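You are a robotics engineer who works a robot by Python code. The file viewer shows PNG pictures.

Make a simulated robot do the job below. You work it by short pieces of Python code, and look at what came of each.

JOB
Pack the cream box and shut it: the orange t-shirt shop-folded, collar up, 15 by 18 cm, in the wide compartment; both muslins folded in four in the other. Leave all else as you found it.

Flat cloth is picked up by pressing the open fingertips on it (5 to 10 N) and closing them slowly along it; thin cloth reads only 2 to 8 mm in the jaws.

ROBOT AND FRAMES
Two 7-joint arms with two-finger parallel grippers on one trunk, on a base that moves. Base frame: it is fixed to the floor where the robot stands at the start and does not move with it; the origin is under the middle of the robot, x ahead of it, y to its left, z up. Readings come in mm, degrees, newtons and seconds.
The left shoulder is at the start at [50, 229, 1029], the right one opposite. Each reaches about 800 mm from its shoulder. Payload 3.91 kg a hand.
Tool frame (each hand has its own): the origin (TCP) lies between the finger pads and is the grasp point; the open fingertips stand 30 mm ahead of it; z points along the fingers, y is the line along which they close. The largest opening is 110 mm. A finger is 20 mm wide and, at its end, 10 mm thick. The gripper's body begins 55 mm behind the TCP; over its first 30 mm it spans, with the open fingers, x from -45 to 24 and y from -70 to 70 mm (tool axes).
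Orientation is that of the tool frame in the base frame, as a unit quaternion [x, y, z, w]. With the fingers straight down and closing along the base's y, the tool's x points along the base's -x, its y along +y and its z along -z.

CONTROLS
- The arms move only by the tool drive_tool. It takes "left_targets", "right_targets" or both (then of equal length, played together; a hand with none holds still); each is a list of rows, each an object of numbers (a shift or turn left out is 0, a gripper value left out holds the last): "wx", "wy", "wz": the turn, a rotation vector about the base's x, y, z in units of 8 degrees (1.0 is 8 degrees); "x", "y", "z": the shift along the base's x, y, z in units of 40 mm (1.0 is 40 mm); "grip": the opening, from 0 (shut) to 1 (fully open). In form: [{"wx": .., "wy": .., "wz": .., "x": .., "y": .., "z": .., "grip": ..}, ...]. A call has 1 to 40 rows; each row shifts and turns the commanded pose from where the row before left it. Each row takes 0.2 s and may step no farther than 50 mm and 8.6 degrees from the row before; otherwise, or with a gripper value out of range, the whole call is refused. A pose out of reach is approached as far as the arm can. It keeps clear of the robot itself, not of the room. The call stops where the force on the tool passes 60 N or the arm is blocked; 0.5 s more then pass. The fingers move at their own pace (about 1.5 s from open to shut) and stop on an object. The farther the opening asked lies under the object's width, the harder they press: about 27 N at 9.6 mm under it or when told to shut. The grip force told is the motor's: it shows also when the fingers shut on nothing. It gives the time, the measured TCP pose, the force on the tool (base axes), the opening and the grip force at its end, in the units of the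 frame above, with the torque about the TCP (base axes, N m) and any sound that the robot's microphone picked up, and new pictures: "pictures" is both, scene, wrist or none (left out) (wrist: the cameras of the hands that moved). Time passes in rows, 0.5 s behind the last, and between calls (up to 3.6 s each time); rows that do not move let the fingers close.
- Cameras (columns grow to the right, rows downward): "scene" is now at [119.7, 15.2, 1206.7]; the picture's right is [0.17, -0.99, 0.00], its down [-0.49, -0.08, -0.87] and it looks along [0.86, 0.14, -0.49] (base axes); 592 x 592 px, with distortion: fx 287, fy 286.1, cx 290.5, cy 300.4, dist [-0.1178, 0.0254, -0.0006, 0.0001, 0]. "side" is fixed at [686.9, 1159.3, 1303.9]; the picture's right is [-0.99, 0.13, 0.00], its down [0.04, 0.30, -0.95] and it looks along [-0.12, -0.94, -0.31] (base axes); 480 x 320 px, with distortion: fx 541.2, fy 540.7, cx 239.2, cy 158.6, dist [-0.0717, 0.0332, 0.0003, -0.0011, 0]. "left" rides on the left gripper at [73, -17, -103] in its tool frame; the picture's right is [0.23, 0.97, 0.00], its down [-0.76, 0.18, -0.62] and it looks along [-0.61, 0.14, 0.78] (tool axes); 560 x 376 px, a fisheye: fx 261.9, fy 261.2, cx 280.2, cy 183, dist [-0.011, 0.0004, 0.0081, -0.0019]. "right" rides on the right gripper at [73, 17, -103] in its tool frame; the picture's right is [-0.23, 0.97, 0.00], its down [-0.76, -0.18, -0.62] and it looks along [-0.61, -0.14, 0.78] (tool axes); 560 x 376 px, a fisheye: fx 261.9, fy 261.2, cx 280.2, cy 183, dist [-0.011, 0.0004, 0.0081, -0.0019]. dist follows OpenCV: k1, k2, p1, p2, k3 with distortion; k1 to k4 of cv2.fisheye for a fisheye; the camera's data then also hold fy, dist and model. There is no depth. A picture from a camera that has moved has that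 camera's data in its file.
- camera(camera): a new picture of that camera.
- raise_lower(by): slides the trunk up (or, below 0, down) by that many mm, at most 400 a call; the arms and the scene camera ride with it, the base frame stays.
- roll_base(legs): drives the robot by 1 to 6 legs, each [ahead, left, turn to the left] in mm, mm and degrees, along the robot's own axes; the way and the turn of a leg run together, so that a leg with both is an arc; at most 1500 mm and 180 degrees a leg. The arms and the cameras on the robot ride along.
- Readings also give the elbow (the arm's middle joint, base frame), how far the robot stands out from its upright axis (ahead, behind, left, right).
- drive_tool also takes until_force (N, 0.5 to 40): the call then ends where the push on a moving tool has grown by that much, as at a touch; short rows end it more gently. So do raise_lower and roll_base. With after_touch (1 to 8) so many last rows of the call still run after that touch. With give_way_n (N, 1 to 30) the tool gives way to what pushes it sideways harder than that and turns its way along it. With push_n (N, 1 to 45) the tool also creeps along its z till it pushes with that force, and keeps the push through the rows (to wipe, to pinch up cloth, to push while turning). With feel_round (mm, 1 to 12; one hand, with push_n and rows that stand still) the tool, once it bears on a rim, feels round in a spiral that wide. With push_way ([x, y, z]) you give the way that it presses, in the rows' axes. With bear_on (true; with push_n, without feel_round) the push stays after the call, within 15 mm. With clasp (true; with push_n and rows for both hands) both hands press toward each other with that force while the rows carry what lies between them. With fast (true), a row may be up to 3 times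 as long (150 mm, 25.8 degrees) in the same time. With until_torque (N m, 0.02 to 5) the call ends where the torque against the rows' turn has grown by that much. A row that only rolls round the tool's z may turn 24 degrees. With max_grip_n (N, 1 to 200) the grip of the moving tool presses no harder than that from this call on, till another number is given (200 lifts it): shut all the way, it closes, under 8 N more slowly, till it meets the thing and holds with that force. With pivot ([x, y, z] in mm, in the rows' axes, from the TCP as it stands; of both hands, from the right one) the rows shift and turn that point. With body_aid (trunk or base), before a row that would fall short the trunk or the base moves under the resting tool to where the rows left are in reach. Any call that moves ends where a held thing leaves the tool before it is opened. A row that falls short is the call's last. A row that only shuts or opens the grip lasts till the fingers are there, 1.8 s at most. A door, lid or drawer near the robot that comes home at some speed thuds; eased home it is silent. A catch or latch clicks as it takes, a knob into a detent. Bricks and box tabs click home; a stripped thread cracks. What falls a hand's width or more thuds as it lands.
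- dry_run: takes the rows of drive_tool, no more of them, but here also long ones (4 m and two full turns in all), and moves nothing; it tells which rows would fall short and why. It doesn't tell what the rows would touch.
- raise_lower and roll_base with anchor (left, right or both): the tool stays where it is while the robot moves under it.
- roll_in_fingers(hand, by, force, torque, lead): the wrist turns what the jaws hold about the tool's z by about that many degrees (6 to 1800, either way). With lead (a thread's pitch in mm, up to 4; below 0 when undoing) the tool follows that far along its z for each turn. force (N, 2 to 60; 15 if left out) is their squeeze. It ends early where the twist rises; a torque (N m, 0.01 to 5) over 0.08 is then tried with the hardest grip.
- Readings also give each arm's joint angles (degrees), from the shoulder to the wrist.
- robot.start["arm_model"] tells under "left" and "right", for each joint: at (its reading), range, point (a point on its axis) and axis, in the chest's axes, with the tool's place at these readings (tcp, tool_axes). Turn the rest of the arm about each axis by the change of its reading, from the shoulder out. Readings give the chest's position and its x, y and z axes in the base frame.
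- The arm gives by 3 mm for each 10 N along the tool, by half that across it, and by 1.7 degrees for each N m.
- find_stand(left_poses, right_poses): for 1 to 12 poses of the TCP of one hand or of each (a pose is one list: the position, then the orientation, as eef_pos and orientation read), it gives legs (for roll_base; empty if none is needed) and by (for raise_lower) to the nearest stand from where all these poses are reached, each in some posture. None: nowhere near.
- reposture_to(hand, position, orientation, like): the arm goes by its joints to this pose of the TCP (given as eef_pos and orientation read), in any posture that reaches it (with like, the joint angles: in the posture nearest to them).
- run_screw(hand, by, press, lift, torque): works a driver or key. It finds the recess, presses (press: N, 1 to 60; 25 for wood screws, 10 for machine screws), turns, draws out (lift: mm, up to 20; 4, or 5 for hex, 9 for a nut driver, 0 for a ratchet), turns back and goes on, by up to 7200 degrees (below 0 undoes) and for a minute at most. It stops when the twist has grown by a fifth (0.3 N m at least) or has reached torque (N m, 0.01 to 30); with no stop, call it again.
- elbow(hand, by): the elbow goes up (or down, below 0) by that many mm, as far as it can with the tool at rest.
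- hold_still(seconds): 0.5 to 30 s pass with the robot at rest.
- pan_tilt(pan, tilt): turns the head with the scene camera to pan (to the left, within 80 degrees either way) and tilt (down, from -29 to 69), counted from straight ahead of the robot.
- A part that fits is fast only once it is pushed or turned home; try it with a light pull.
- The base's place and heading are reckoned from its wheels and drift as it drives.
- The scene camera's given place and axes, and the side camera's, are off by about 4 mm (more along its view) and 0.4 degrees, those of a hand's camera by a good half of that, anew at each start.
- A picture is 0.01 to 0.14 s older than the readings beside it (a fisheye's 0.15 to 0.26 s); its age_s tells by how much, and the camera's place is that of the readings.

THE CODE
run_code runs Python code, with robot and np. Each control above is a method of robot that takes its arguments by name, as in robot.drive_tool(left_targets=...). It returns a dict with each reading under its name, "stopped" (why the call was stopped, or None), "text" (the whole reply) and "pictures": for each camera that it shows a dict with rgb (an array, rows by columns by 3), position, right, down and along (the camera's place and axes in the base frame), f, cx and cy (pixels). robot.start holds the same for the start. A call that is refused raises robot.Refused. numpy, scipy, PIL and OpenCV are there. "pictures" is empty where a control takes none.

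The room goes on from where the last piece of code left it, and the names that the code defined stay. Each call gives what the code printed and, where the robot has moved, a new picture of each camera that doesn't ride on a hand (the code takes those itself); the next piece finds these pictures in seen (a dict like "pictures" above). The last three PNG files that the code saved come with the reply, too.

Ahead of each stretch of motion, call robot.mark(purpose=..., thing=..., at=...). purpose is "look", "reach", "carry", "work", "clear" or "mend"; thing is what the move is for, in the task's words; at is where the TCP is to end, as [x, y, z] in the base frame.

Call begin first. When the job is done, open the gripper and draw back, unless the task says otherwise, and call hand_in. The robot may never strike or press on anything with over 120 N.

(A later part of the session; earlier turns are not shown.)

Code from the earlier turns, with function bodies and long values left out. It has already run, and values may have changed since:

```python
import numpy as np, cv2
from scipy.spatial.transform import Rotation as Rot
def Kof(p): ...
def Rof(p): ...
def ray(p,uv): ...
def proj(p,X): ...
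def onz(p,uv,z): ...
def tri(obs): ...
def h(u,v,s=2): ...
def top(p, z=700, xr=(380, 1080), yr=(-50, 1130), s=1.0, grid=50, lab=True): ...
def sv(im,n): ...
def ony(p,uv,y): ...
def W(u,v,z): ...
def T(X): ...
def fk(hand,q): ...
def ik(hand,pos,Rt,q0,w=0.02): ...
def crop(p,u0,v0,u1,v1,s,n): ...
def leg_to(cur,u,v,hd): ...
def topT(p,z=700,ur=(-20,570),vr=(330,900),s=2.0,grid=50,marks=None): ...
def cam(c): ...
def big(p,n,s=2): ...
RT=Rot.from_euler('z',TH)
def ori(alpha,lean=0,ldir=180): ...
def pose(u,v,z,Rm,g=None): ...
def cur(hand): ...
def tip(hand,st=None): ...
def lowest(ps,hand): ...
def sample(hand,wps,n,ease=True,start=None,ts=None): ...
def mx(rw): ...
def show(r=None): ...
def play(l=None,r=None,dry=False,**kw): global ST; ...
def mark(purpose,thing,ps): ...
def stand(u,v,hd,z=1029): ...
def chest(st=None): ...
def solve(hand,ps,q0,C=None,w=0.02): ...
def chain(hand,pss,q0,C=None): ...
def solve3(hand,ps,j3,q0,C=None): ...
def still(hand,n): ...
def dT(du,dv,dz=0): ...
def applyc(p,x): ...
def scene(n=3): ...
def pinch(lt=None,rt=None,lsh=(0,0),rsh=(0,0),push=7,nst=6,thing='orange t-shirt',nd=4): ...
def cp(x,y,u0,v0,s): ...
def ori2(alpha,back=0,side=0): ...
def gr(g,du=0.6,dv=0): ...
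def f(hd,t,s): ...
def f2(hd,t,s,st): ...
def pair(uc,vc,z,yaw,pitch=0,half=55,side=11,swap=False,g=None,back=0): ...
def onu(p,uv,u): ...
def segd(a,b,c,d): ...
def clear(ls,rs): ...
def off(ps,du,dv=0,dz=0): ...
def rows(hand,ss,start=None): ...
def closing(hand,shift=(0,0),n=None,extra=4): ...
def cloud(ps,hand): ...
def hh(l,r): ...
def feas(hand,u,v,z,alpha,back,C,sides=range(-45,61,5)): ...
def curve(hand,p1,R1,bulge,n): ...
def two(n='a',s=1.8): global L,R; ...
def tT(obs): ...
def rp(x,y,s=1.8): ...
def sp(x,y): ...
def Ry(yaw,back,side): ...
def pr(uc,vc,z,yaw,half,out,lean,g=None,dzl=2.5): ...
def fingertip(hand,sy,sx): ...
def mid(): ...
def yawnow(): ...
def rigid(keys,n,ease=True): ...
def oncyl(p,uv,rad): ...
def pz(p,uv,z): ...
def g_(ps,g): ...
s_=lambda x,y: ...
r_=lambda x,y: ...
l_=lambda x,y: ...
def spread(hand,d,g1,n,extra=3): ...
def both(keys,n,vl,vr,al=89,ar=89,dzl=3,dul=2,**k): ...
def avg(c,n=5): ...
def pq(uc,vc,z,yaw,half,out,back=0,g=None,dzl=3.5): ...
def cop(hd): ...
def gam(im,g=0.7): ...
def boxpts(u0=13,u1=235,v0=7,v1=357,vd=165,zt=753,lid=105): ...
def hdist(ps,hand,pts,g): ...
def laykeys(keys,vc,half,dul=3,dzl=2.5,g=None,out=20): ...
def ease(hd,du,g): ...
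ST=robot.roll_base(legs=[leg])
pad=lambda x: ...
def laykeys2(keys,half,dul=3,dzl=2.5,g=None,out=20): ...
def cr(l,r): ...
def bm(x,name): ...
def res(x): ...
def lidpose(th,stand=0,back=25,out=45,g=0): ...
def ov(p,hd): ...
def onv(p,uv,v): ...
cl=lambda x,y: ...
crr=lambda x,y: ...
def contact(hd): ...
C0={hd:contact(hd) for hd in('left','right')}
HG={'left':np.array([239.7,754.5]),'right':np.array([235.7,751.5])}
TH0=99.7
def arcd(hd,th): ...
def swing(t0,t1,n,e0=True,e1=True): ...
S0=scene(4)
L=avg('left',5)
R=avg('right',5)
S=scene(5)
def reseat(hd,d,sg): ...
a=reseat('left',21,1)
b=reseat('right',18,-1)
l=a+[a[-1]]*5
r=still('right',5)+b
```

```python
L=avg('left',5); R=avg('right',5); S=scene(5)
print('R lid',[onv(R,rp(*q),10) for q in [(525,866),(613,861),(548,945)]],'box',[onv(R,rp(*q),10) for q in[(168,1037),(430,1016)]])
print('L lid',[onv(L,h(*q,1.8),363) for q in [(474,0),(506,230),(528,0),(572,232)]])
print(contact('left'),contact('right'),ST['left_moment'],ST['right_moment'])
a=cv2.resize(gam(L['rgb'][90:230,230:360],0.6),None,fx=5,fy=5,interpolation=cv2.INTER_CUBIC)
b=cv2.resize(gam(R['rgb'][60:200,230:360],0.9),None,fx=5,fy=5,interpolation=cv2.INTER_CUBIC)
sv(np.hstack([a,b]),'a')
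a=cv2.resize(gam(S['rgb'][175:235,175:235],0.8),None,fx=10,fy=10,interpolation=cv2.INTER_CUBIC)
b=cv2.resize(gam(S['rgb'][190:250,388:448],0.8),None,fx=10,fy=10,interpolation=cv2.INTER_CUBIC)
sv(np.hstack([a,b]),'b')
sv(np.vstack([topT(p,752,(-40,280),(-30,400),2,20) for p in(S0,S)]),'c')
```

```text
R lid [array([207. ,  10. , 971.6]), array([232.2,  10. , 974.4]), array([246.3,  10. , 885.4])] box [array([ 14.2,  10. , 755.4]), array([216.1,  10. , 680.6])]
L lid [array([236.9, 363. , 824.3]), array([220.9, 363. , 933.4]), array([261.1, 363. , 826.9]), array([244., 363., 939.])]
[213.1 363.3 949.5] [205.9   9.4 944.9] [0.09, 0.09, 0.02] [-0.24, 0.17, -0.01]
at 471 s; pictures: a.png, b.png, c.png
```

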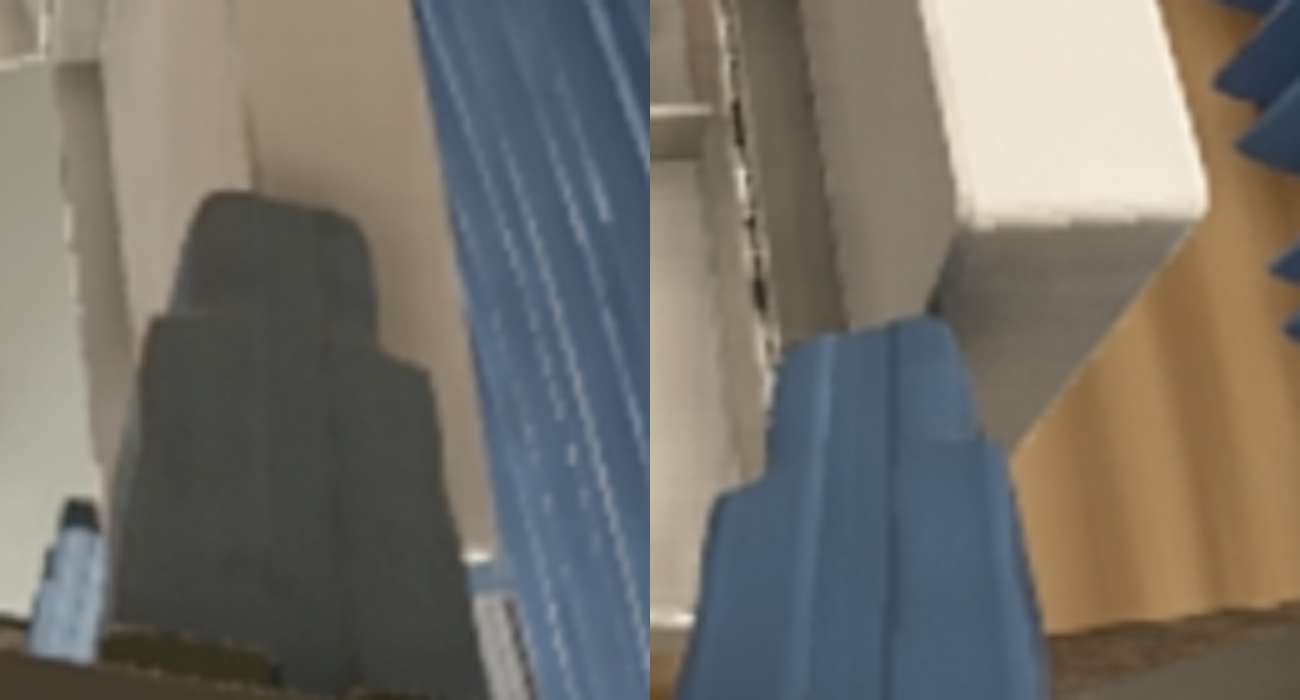

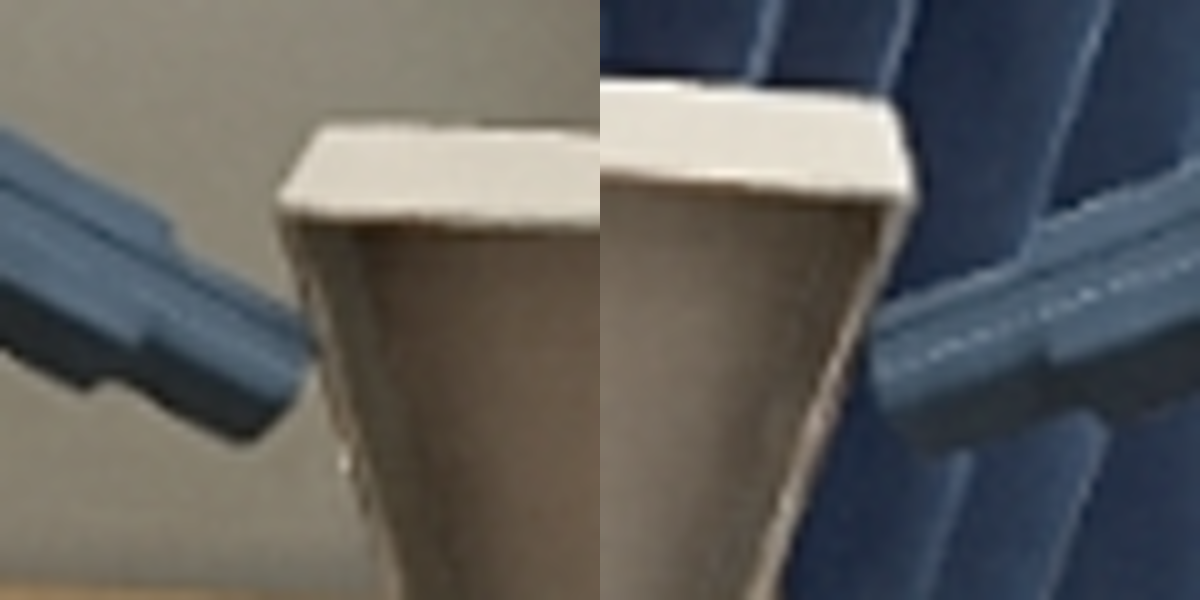

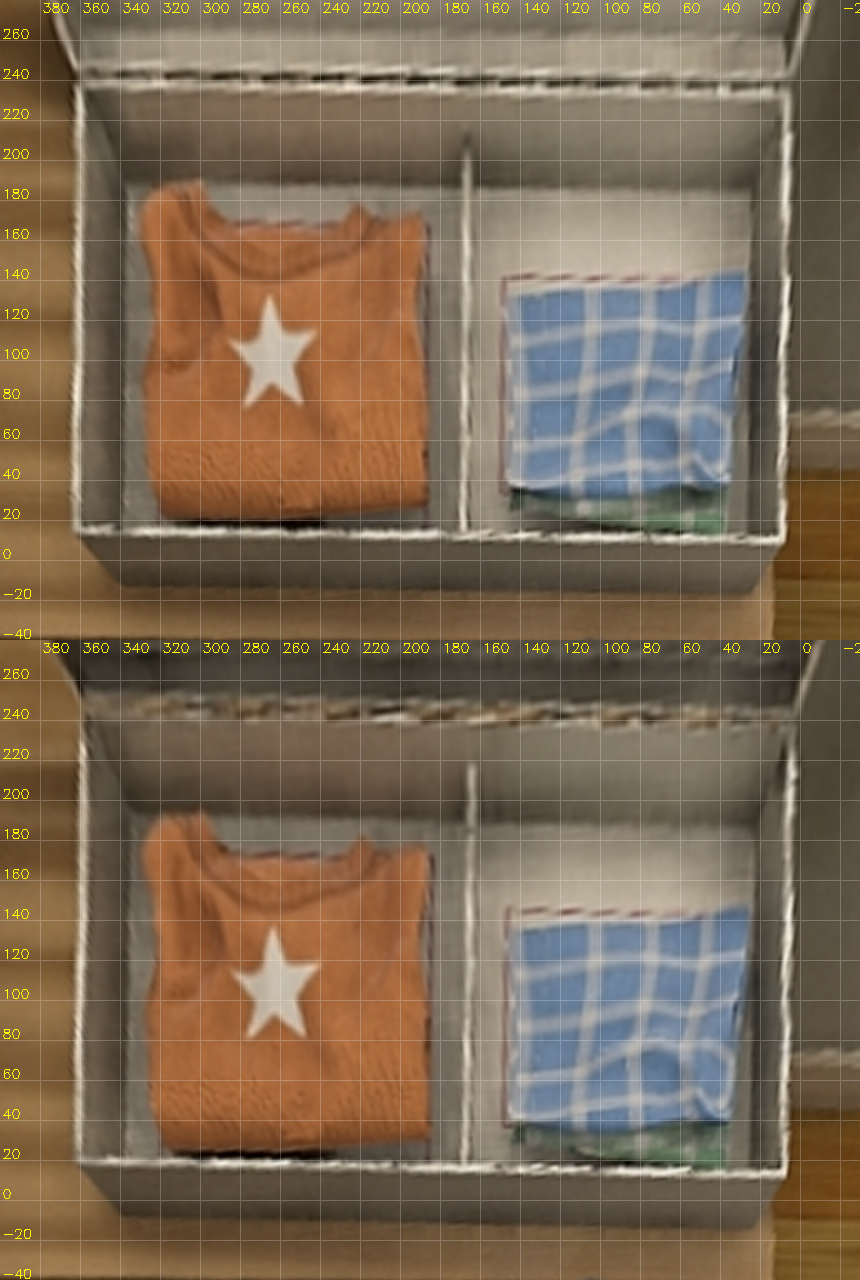

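```python
def fw(hd,sg):
    c=cur(hd); o=[]
    for d,dv in[(0,1.5),(4,1.5),(9,0.5),(14,-3),(19,-6.5),(22,-8)]:
        o.append((c[0]+dT(-d*0.98,sg*dv,-d*0.22),c[1],None))
    return o
l=fw('left',1); r=fw('right',-1)
mark('work','lid of the cream box',l[-1])
play(l,r)
print(contact('left'),contact('right'))
two('a')
```

```text
{'left_targets': (np.float64(6.1), np.float64(0.0)), 'right_targets': (np.float64(6.1), np.float64(0.0))} lowest body [937, 930]
t 472.4 stopped None []
left tip [196.2 369.6 939.6] F [3.1, 16.7, 2.5] w 0.0 gf 19.8 q [87.2, 65.7, -77.0, 96.0, 121.1, -60.8, -75.9] elb [-140.  649. 1027.]
right tip [188.8   4.  935. ] F [-0.7, -18.5, 1.2] w 0.0 gf 21.4 q [72.1, 57.9, -58.1, 105.5, -77.4, 61.8, -56.3] elb [ -95. -336.  985.]
chest z 1029.7
wall s 1.6
[193.3 362.4 945.9] [185.9  11.2 941.3]
at 472 s; pictures: scene, side, a.png
```

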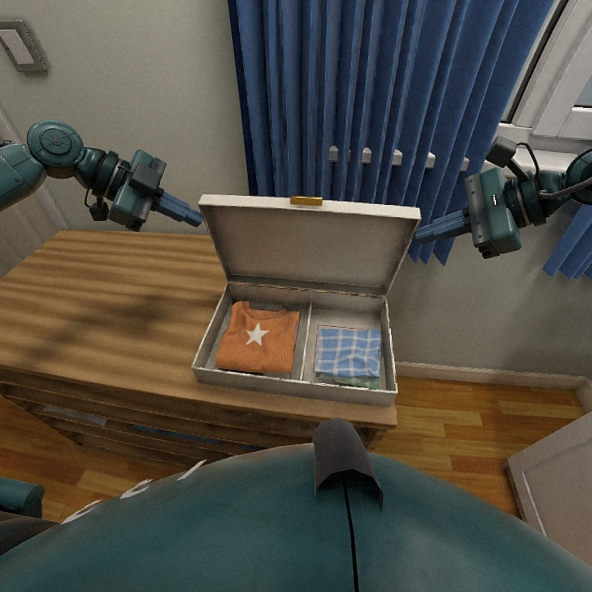

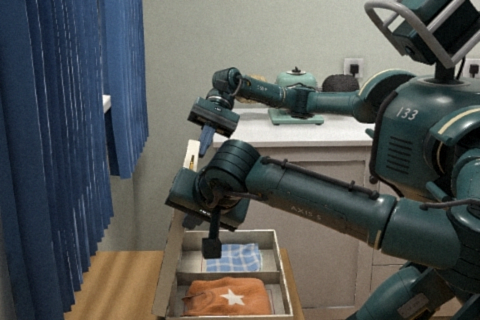

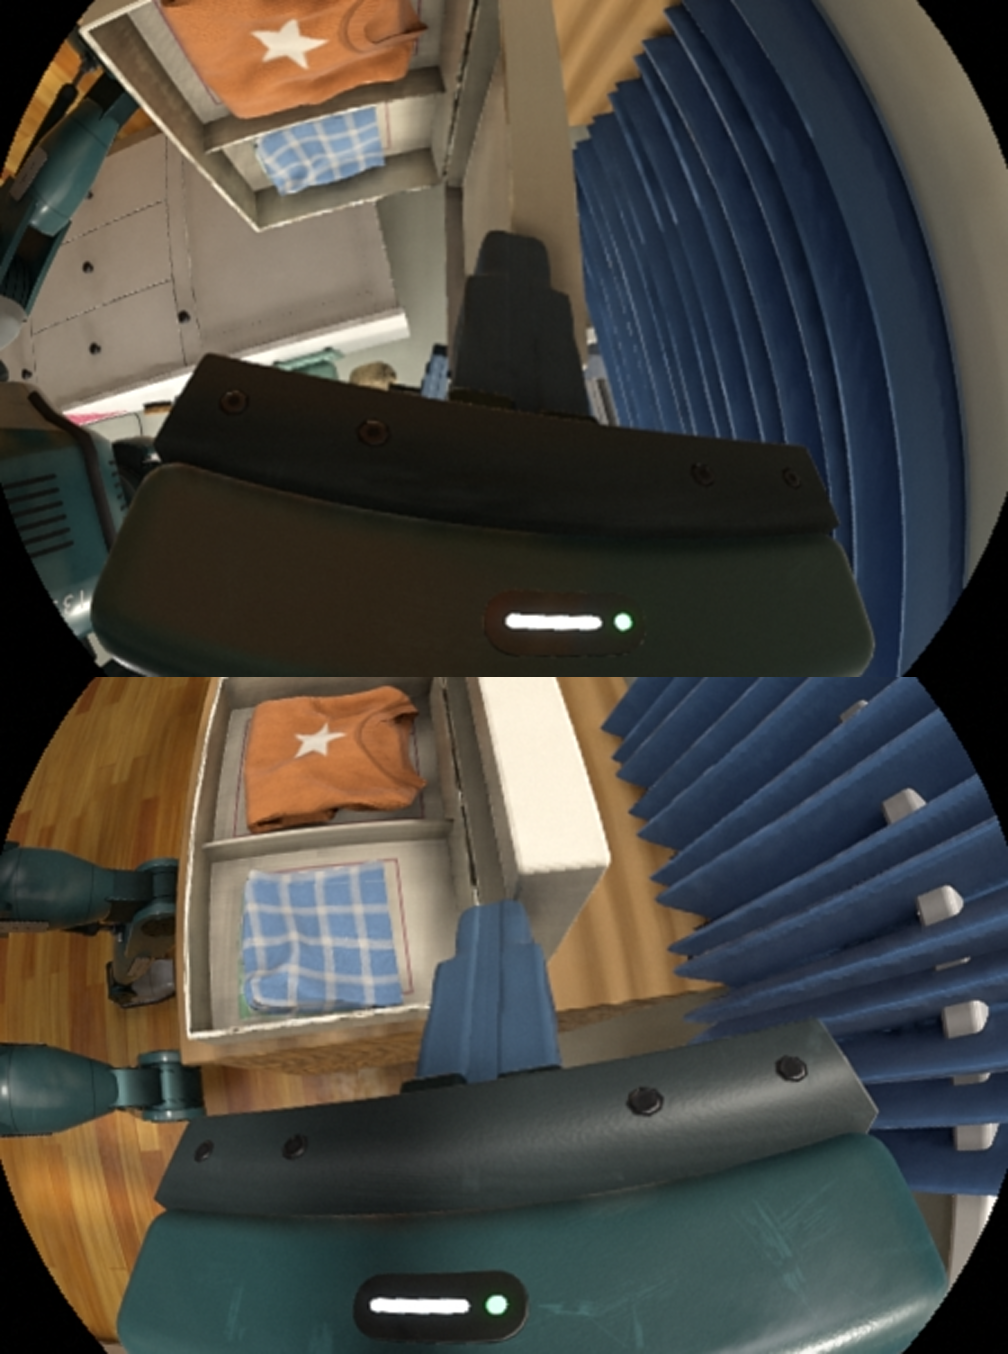

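```python
R=avg('right',4); L=avg('left',4)
p1=onv(R,rp(518,873),11); p2=onv(R,rp(609,864),11); print(p1,p2)
HG={'left':np.array([244.0,754.5]),'right':np.array([238.7,751.5])}
TH0=np.degrees(np.arctan2(p1[2]-751.5,238.7-p1[0])); print('angle',TH0)
def contact2(hd):
    c=cur(hd); return T(c[0]+c[1].apply([-10 if hd=='left' else 10,7,30])).round(1)
C0={hd:contact2(hd) for hd in('left','right')}
print(C0,[arcd(hd,0).round(1) for hd in C0])
print('L lid',[onv(L,h(*q,1.8),362) for q in [(498,0),(514,232),(556,0),(580,232)]])
```

```text
[185.   11.  966.8] [210.1  11.  971.4]
angle 75.9950691202301
{'left': array([199.7, 362.5, 948.9]), 'right': array([192.2,  11.1, 944.3])} [array([ 44.7, 758.6]), array([ 40.4, 753. ])]
L lid [array([229.1, 362. , 821.1]), array([203.9, 362. , 931.1]), array([256.5, 362. , 822.9]), array([227.5, 362. , 936.1])]
at 472 s; pictures: none, as the robot has not moved
```

```python
l,r=swing(TH0,36,14)
mark('work','lid of the cream box',l[-1])
play(l,r,push_n=10,clasp=True)
print(contact2('left'),contact2('right'),arcd('left',36),arcd('right',36))
two('a'); S=scene(4)
sv(np.vstack([cv2.resize(p['rgb'][340:420,170:420],None,fx=4,fy=4,interpolation=cv2.INTER_CUBIC) for p in(S0,S)]),'b')
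```

```text
{'left_targets': (np.float64(15.7), np.float64(0.0)), 'right_targets': (np.float64(15.6), np.float64(0.0))} lowest body [865, 857]
t 475.6 stopped None []
left tip [ 81.  370.8 863.9] F [2.7, 9.9, 0.2] w 0.0 gf 19.5 q [75.3, 85.5, -79.2, 121.8, 119.1, -47.0, -78.2] elb [-243.  680. 1022.]
right tip [ 74.5   4.3 859.4] F [0.1, -8.5, 1.0] w 0.0 gf 21.3 q [56.9, 75.8, -60.3, 130.9, -83.5, 44.7, -52.2] elb [-186. -381.  987.]
chest z 1029.7
wall s 4.8
[ 84.4 363.6 873.2] [ 77.9  11.4 868.8] [ 85.11668582 874.95722259] [ 79.15962104 869.31747528]
at 476 s; pictures: scene, side, a.png, b.png
```

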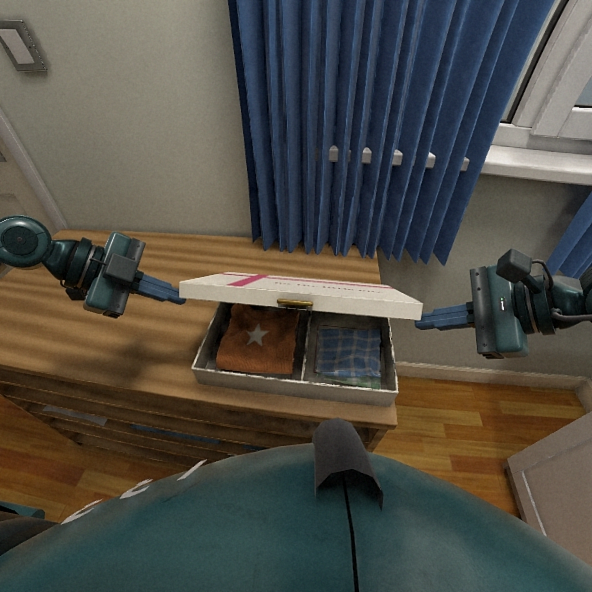

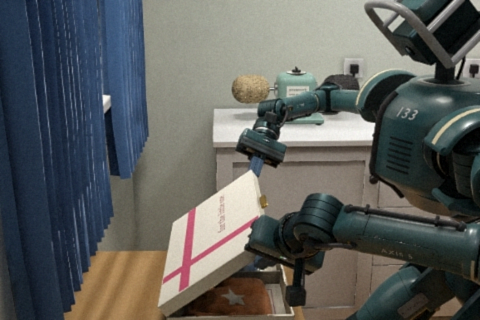

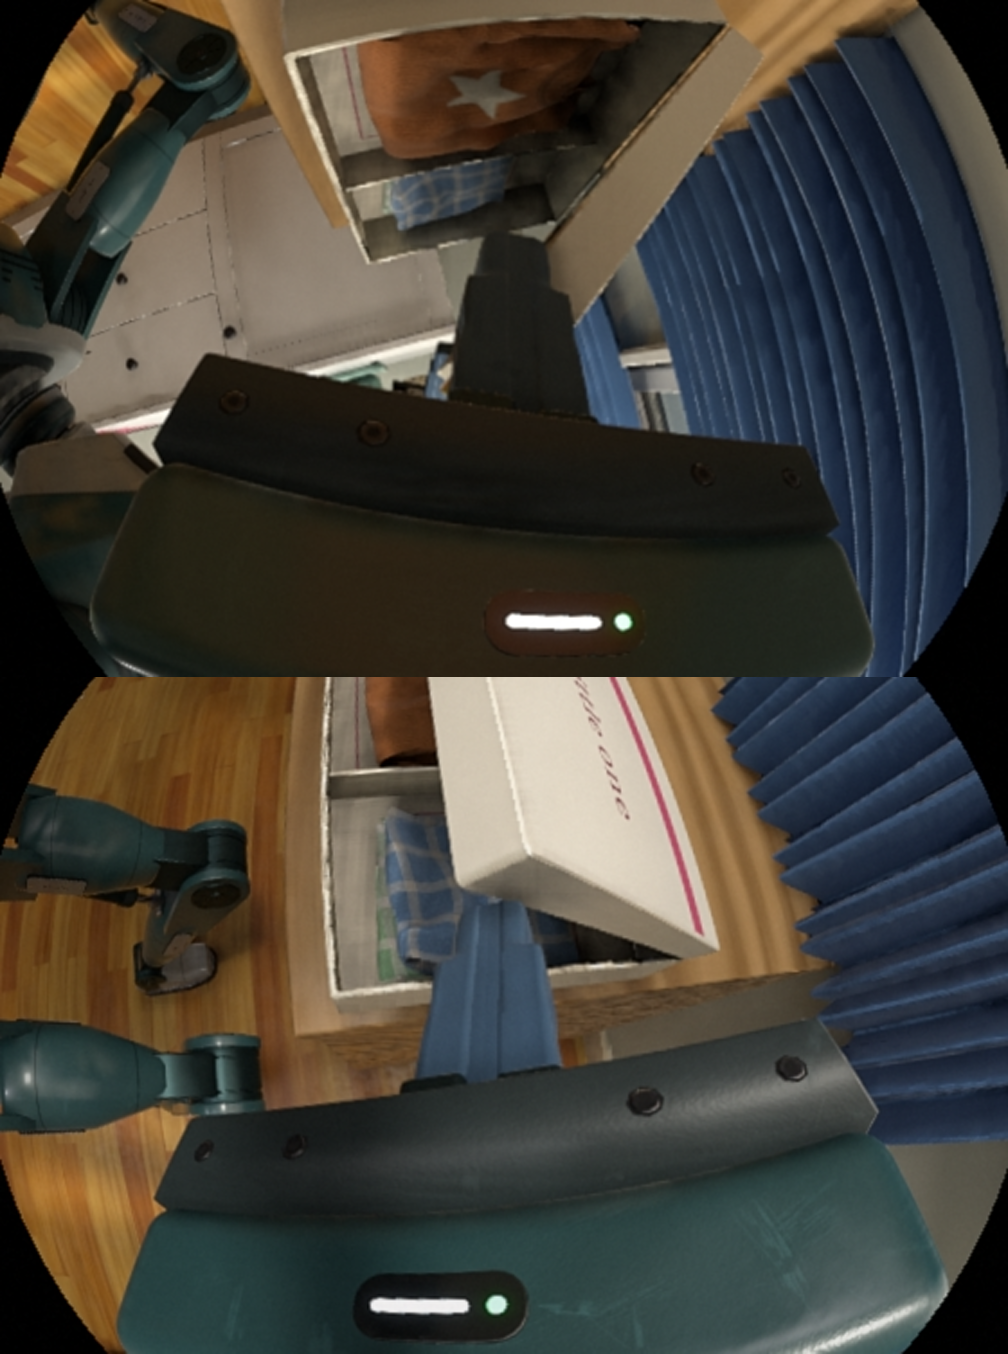

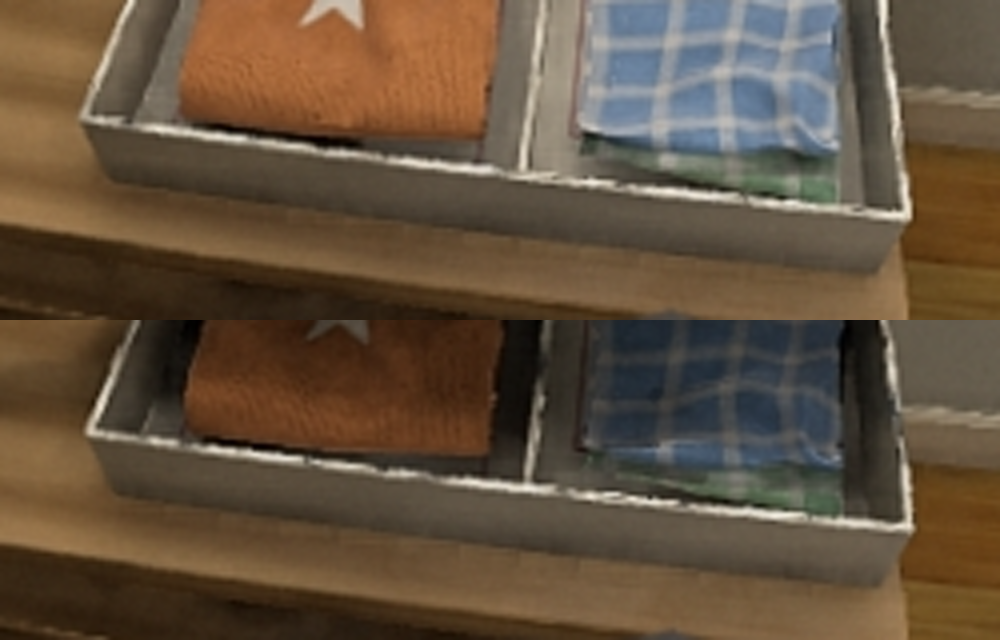

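```python
R=avg('right',3)
p1=onv(R,rp(463,888),11); print(p1,np.degrees(np.arctan2(p1[2]-751.5,238.7-p1[0])))
def swing2(t0,t1,n,dlean):
    k=np.arange(1,n+1)/n; k=k-0.6*np.sin(2*np.pi*k)/(2*np.pi); out=[]
    for hd in('left','right'):
        c=cur(hd); s=arcd(hd,t0); P=c[0]+c[1].apply([-10 if hd=='left' else 10,7,30]); o=[]
        for x in k:
            d=arcd(hd,t0+(t1-t0)*x)-s; Q=RT*Rot.from_euler('y',-dlean*x,degrees=True)*RT.inv()
            o.append((P+dT(d[0],0,d[1])+Q.apply(c[0]-P),Q*c[1],None))
        out.append(o)
    return out
l,r=swing2(36,5,12,-12)
print(np.degrees((l[-1][1]*ori2(90,13,45).inv()).magnitude()))
mark('work','lid of the cream box',l[-1])
play(l,r,push_n=10,clasp=True)
print(contact2('left'),contact2('right'),arcd('left',5),arcd('right',5))
two('a')
```

```text
[ 58.1  11.  882. ] 35.85155042038451
1.0756420311761479
{'left_targets': (np.float64(13.7), np.float64(1.6)), 'right_targets': (np.float64(13.7), np.float64(1.6))} lowest body [775, 773]
t 478.5 stopped None []
left tip [ 39.6 369.3 766.3] F [2.1, 6.4, -0.1] w 0.0 gf 19.5 q [64.5, 84.0, -85.5, 120.0, 119.1, -43.2, -81.8] elb [-239.  679. 1009.]
right tip [ 34.7   4.9 760.4] F [1.0, -4.8, 0.1] w 0.0 gf 21.7 q [46.1, 74.4, -67.3, 128.2, -85.8, 40.4, -54.6] elb [-190. -378.  965.]
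chest z 1029.7
wall s 5.4
[ 44.9 362.2 774.7] [ 39.9  12.  768.8] [ 45.77036242 775.92103607] [ 41.26671835 770.31991761]
at 479 s; pictures: scene, side, a.png
```

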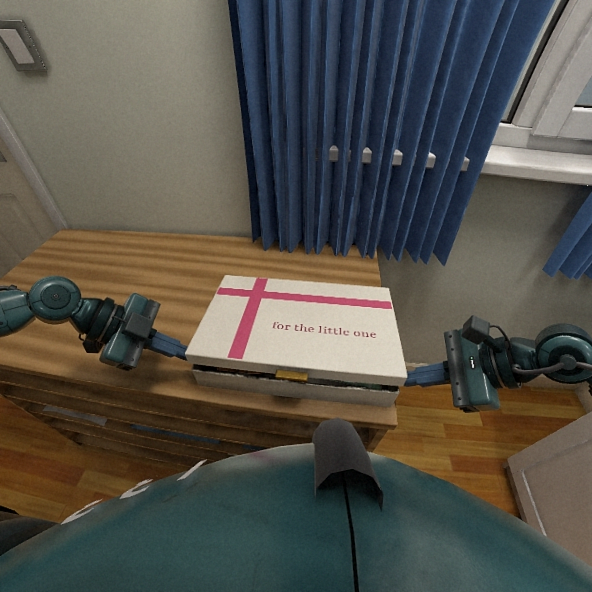

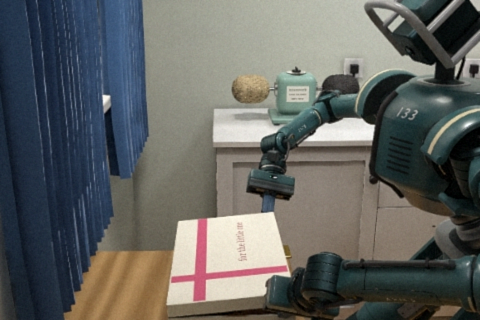

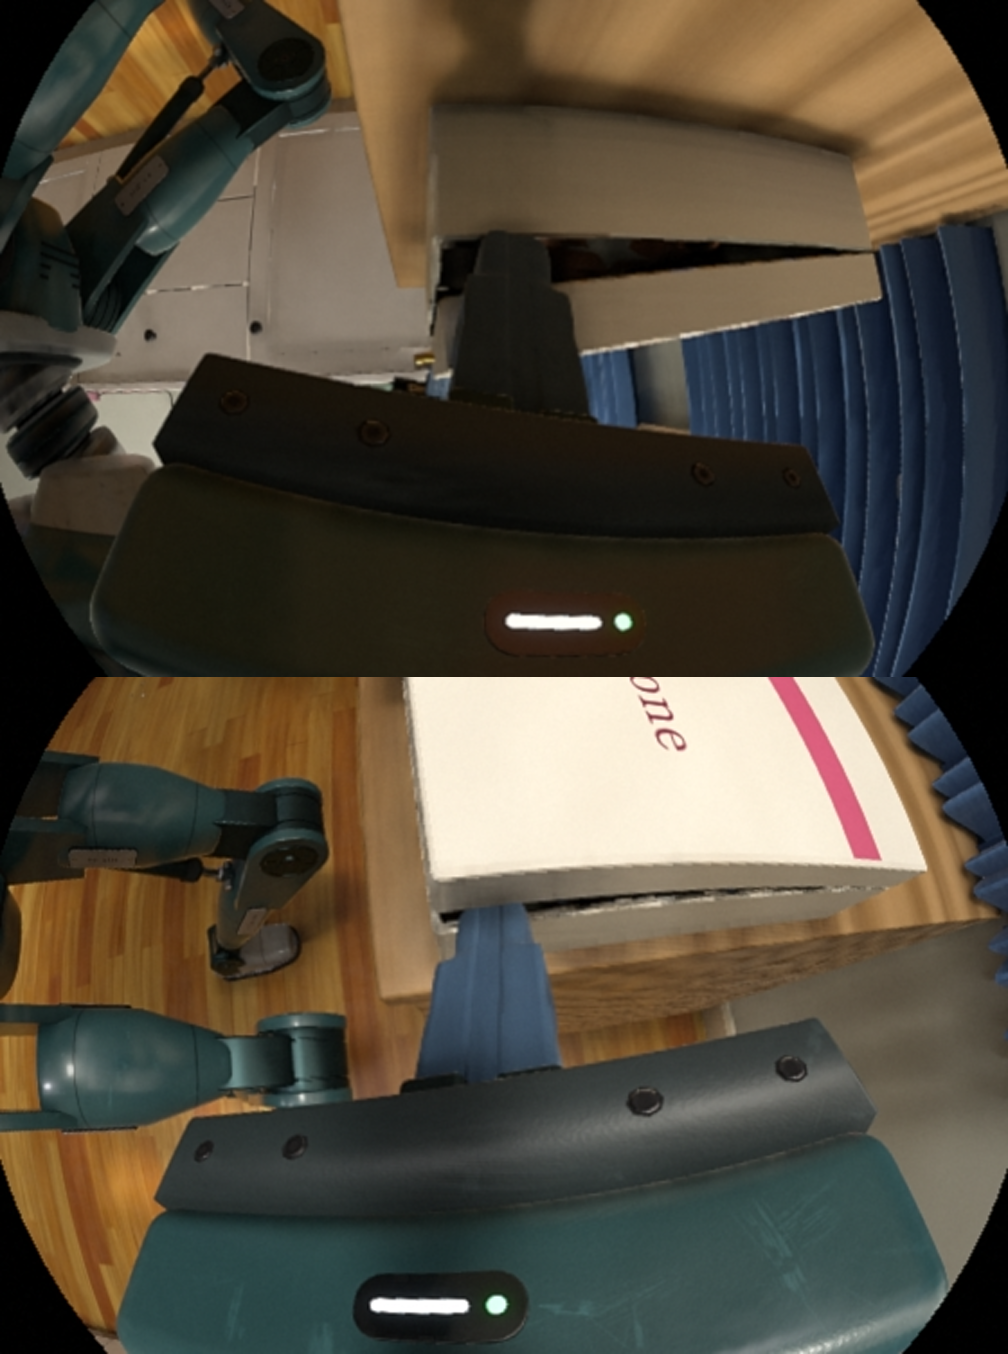

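```python
print([onv(L,h(*q,1.8),361) for q in [(440,238),(440,296),(560,238),(560,282),(870,251)]])
def last(hd,sg):
    c=cur(hd); K=[(0.3,2.5),(0.8,5.5),(1.4,8.5),(2.2,11),(3.2,12.8),(4.3,14.2),(5.4,15.3),(6.5,16.2),(7.6,17),(8.8,17.6),(10,18),(12,18)]
    return [(c[0]+dT(0,sg*a,-b),c[1],None) for a,b in K]
l=last('left',1); r=last('right',-1)
mark('work','lid of the cream box',l[-1])
play(l,r)
print(contact2('left'),contact2('right')); print([x for x in ST['text'].split('\n') if 'sound' in x or 'hear' in x or 'click' in x or 'thud' in x])
two('a')
```

```text
[array([ 19.6, 361. , 757.7]), array([ 18.8, 361. , 777.7]), array([ 61.6, 361. , 758.4]), array([ 60.1, 361. , 774.3]), array([239.9, 361. , 757.5])]
{'left_targets': (np.float64(3.1), np.float64(0.0)), 'right_targets': (np.float64(3.1), np.float64(0.0))} lowest body [756, 755]
t 481.2 stopped None []
left tip [ 38.8 378.  747.9] F [0.6, -0.2, 0.2] w 0.0 gf 19.5 q [62.0, 83.6, -86.1, 117.3, 121.7, -42.3, -87.3] elb [-238.  679. 1005.]
right tip [ 33.3  -3.2 743.6] F [1.3, 0.5, 1.0] w 0.0 gf 21.4 q [43.6, 74.8, -67.9, 126.1, -83.4, 38.5, -60.0] elb [-195. -379.  963.]
chest z 1029.7
wall s 9.7
[ 44.1 370.9 756.3] [ 38.5   3.9 752.1]
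['heard: thud']
at 481 s; pictures: scene, side, a.png
```

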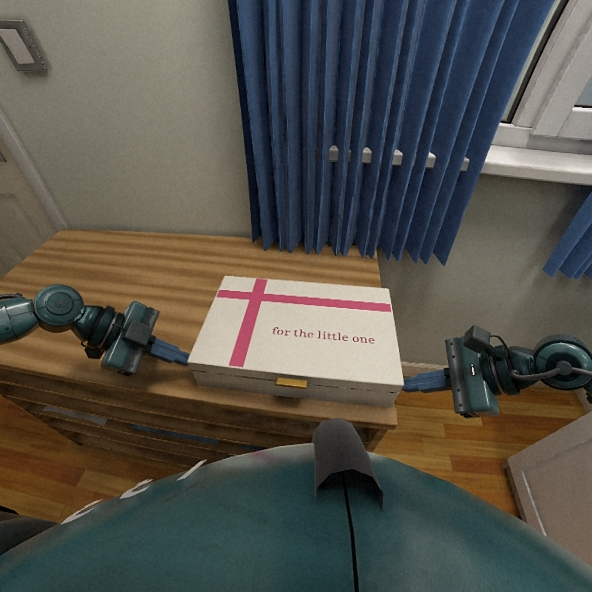

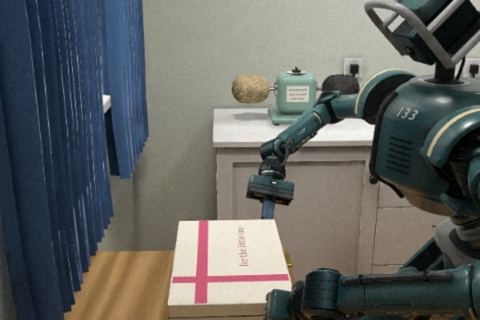

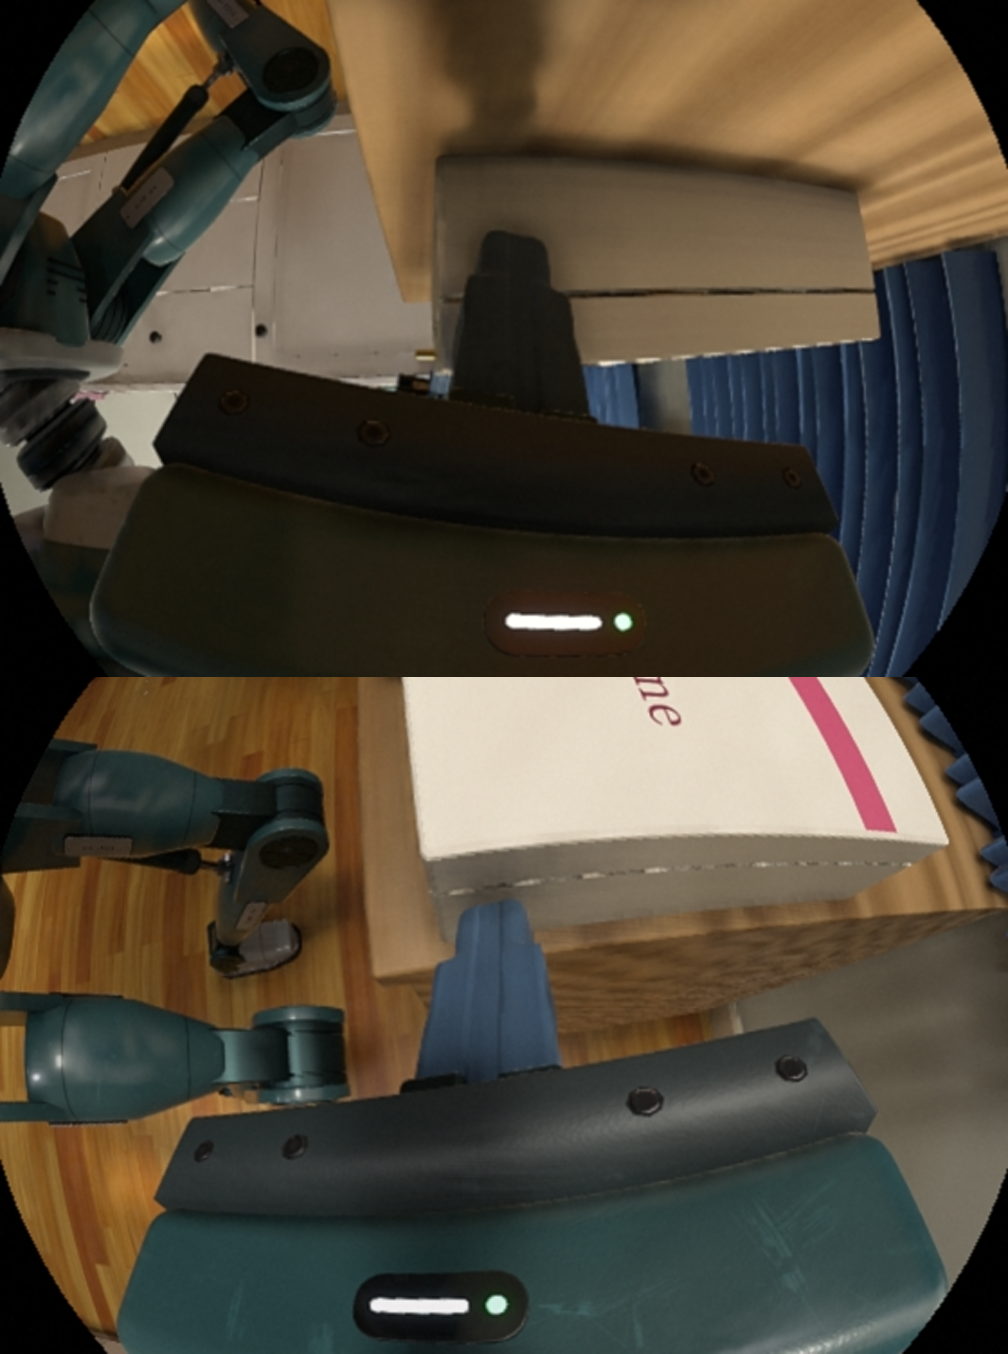

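```python
lw=[pose(38,400,765,ori2(90,13,44),15),pose(30,450,860,ori2(90,8,28),70)]
rw=[pose(33,-25,761,ori2(90,13,-44),15),pose(30,-75,856,ori2(90,8,-28),70)]
l=sample('left',lw,9); r=sample('right',rw,9)
res=play(l,r,dry=True)
if 'every row' in res['text']:
    mark('clear','cream box',l[-1]); play(l,r); print(ST.get('heard'))
two('a'); S=scene(6); D=avg('side',6)
sv(cv2.resize(S['rgb'][260:430,170:420],None,fx=4,fy=4,interpolation=cv2.INTER_CUBIC),'b')
```

```text
{'left_targets': (np.float64(23.8), np.float64(3.7)), 'right_targets': (np.float64(23.8), np.float64(3.7))} lowest body [760, 760]
every row is in reach
{'left_targets': (np.float64(23.8), np.float64(3.7)), 'right_targets': (np.float64(23.8), np.float64(3.7))} lowest body [760, 760]
t 483.4 stopped None []
left tip [ 29.4 450.6 858.9] F [0.4, -0.1, 0.3] w 70.2 gf 0.0 q [74.7, 90.2, -70.4, 120.3, 113.8, -74.0, -65.3] elb [-268.  682. 1032.]
right tip [ 30.  -76.1 856. ] F [0.5, -0.1, 0.3] w 69.9 gf 0.0 q [60.1, 81.8, -54.3, 130.5, -75.7, 71.2, -44.9] elb [-210. -389. 1010.]
chest z 1029.7
wall s 1.1
None
at 483 s; pictures: scene, side, a.png, b.png
```

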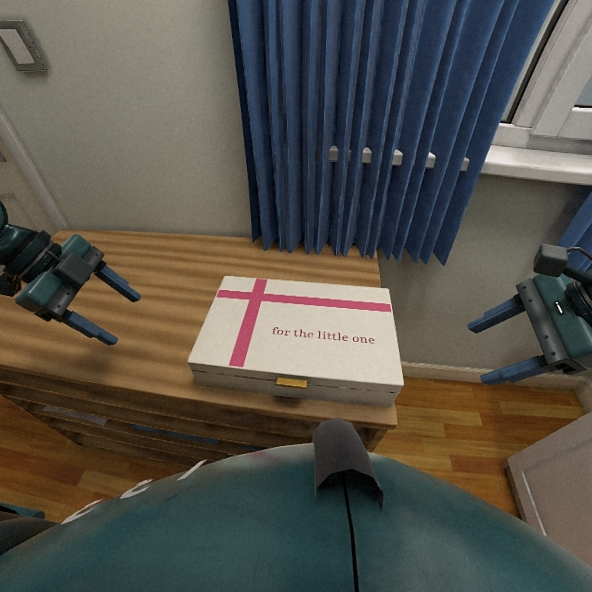

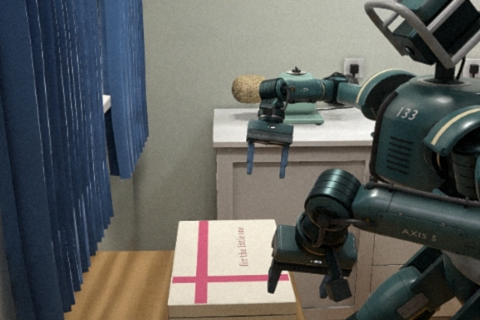

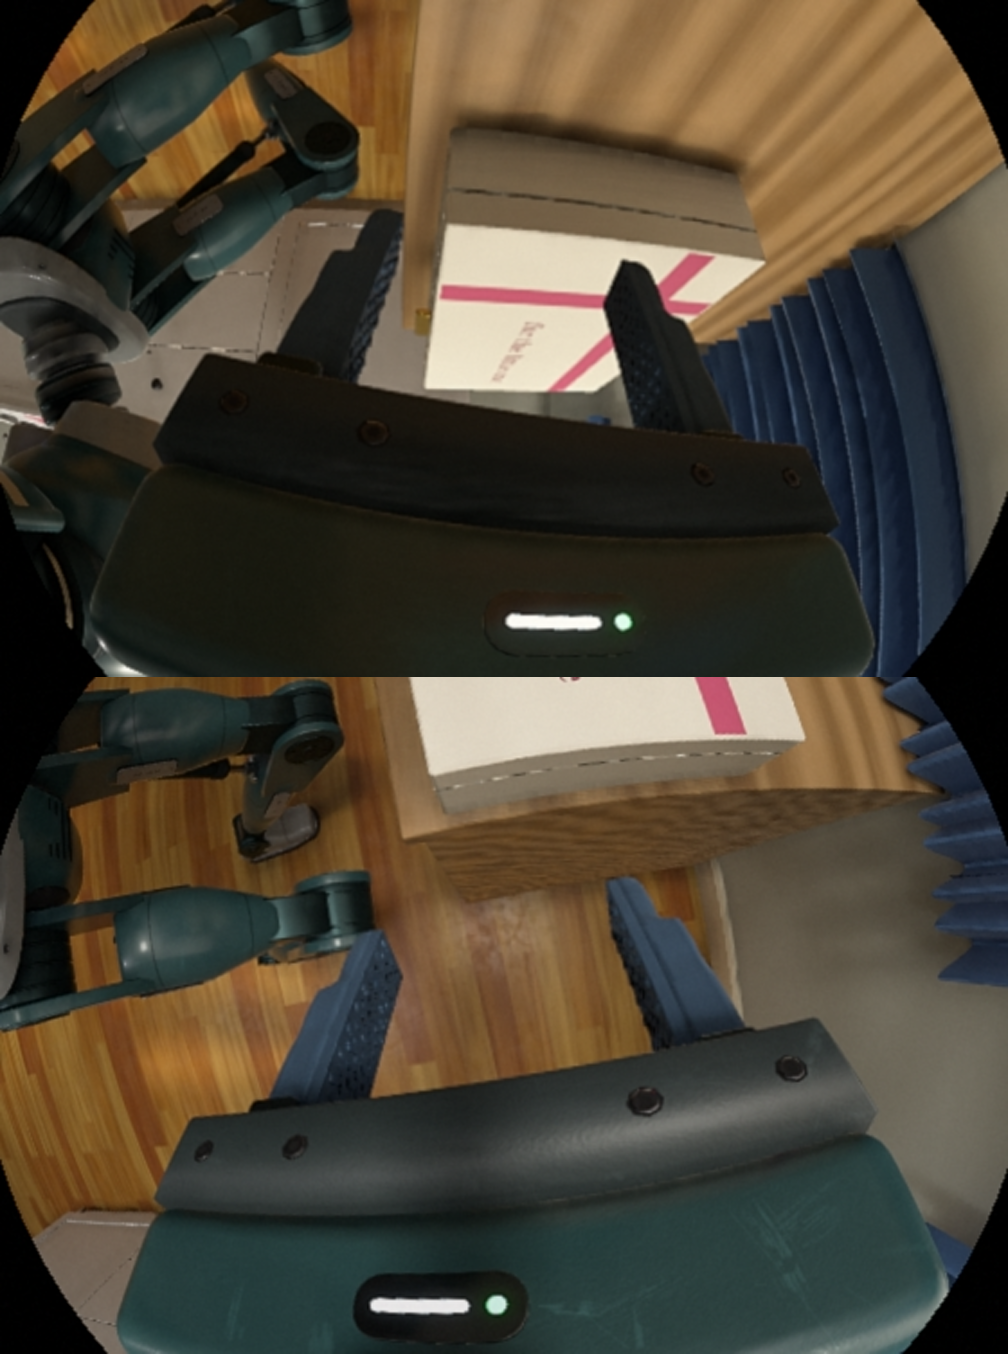

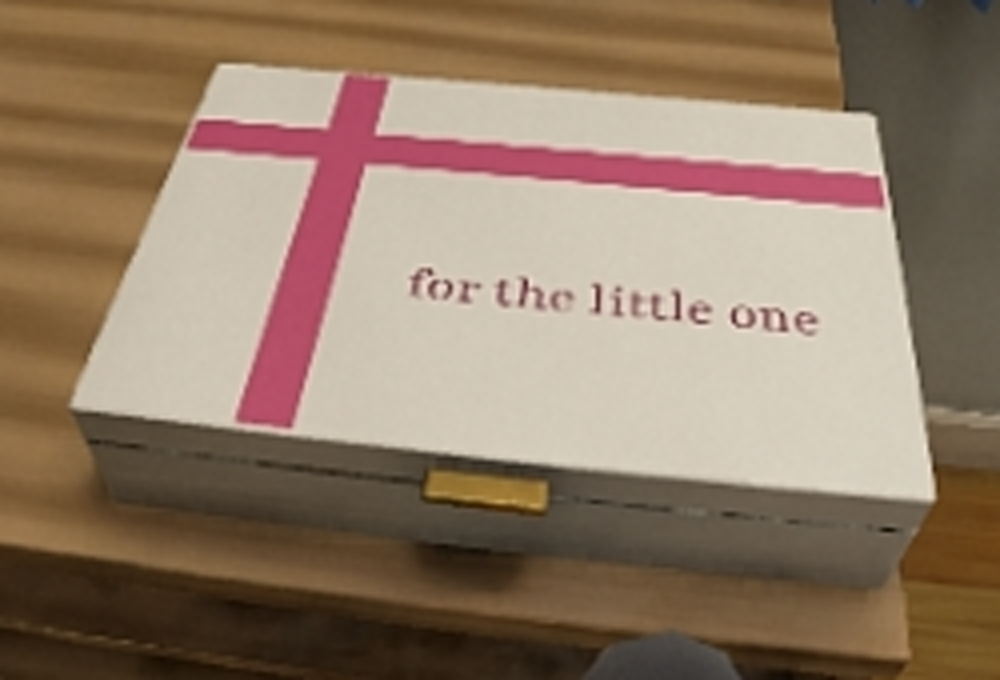

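Request:
hand_in()

```text
Handed in.
```

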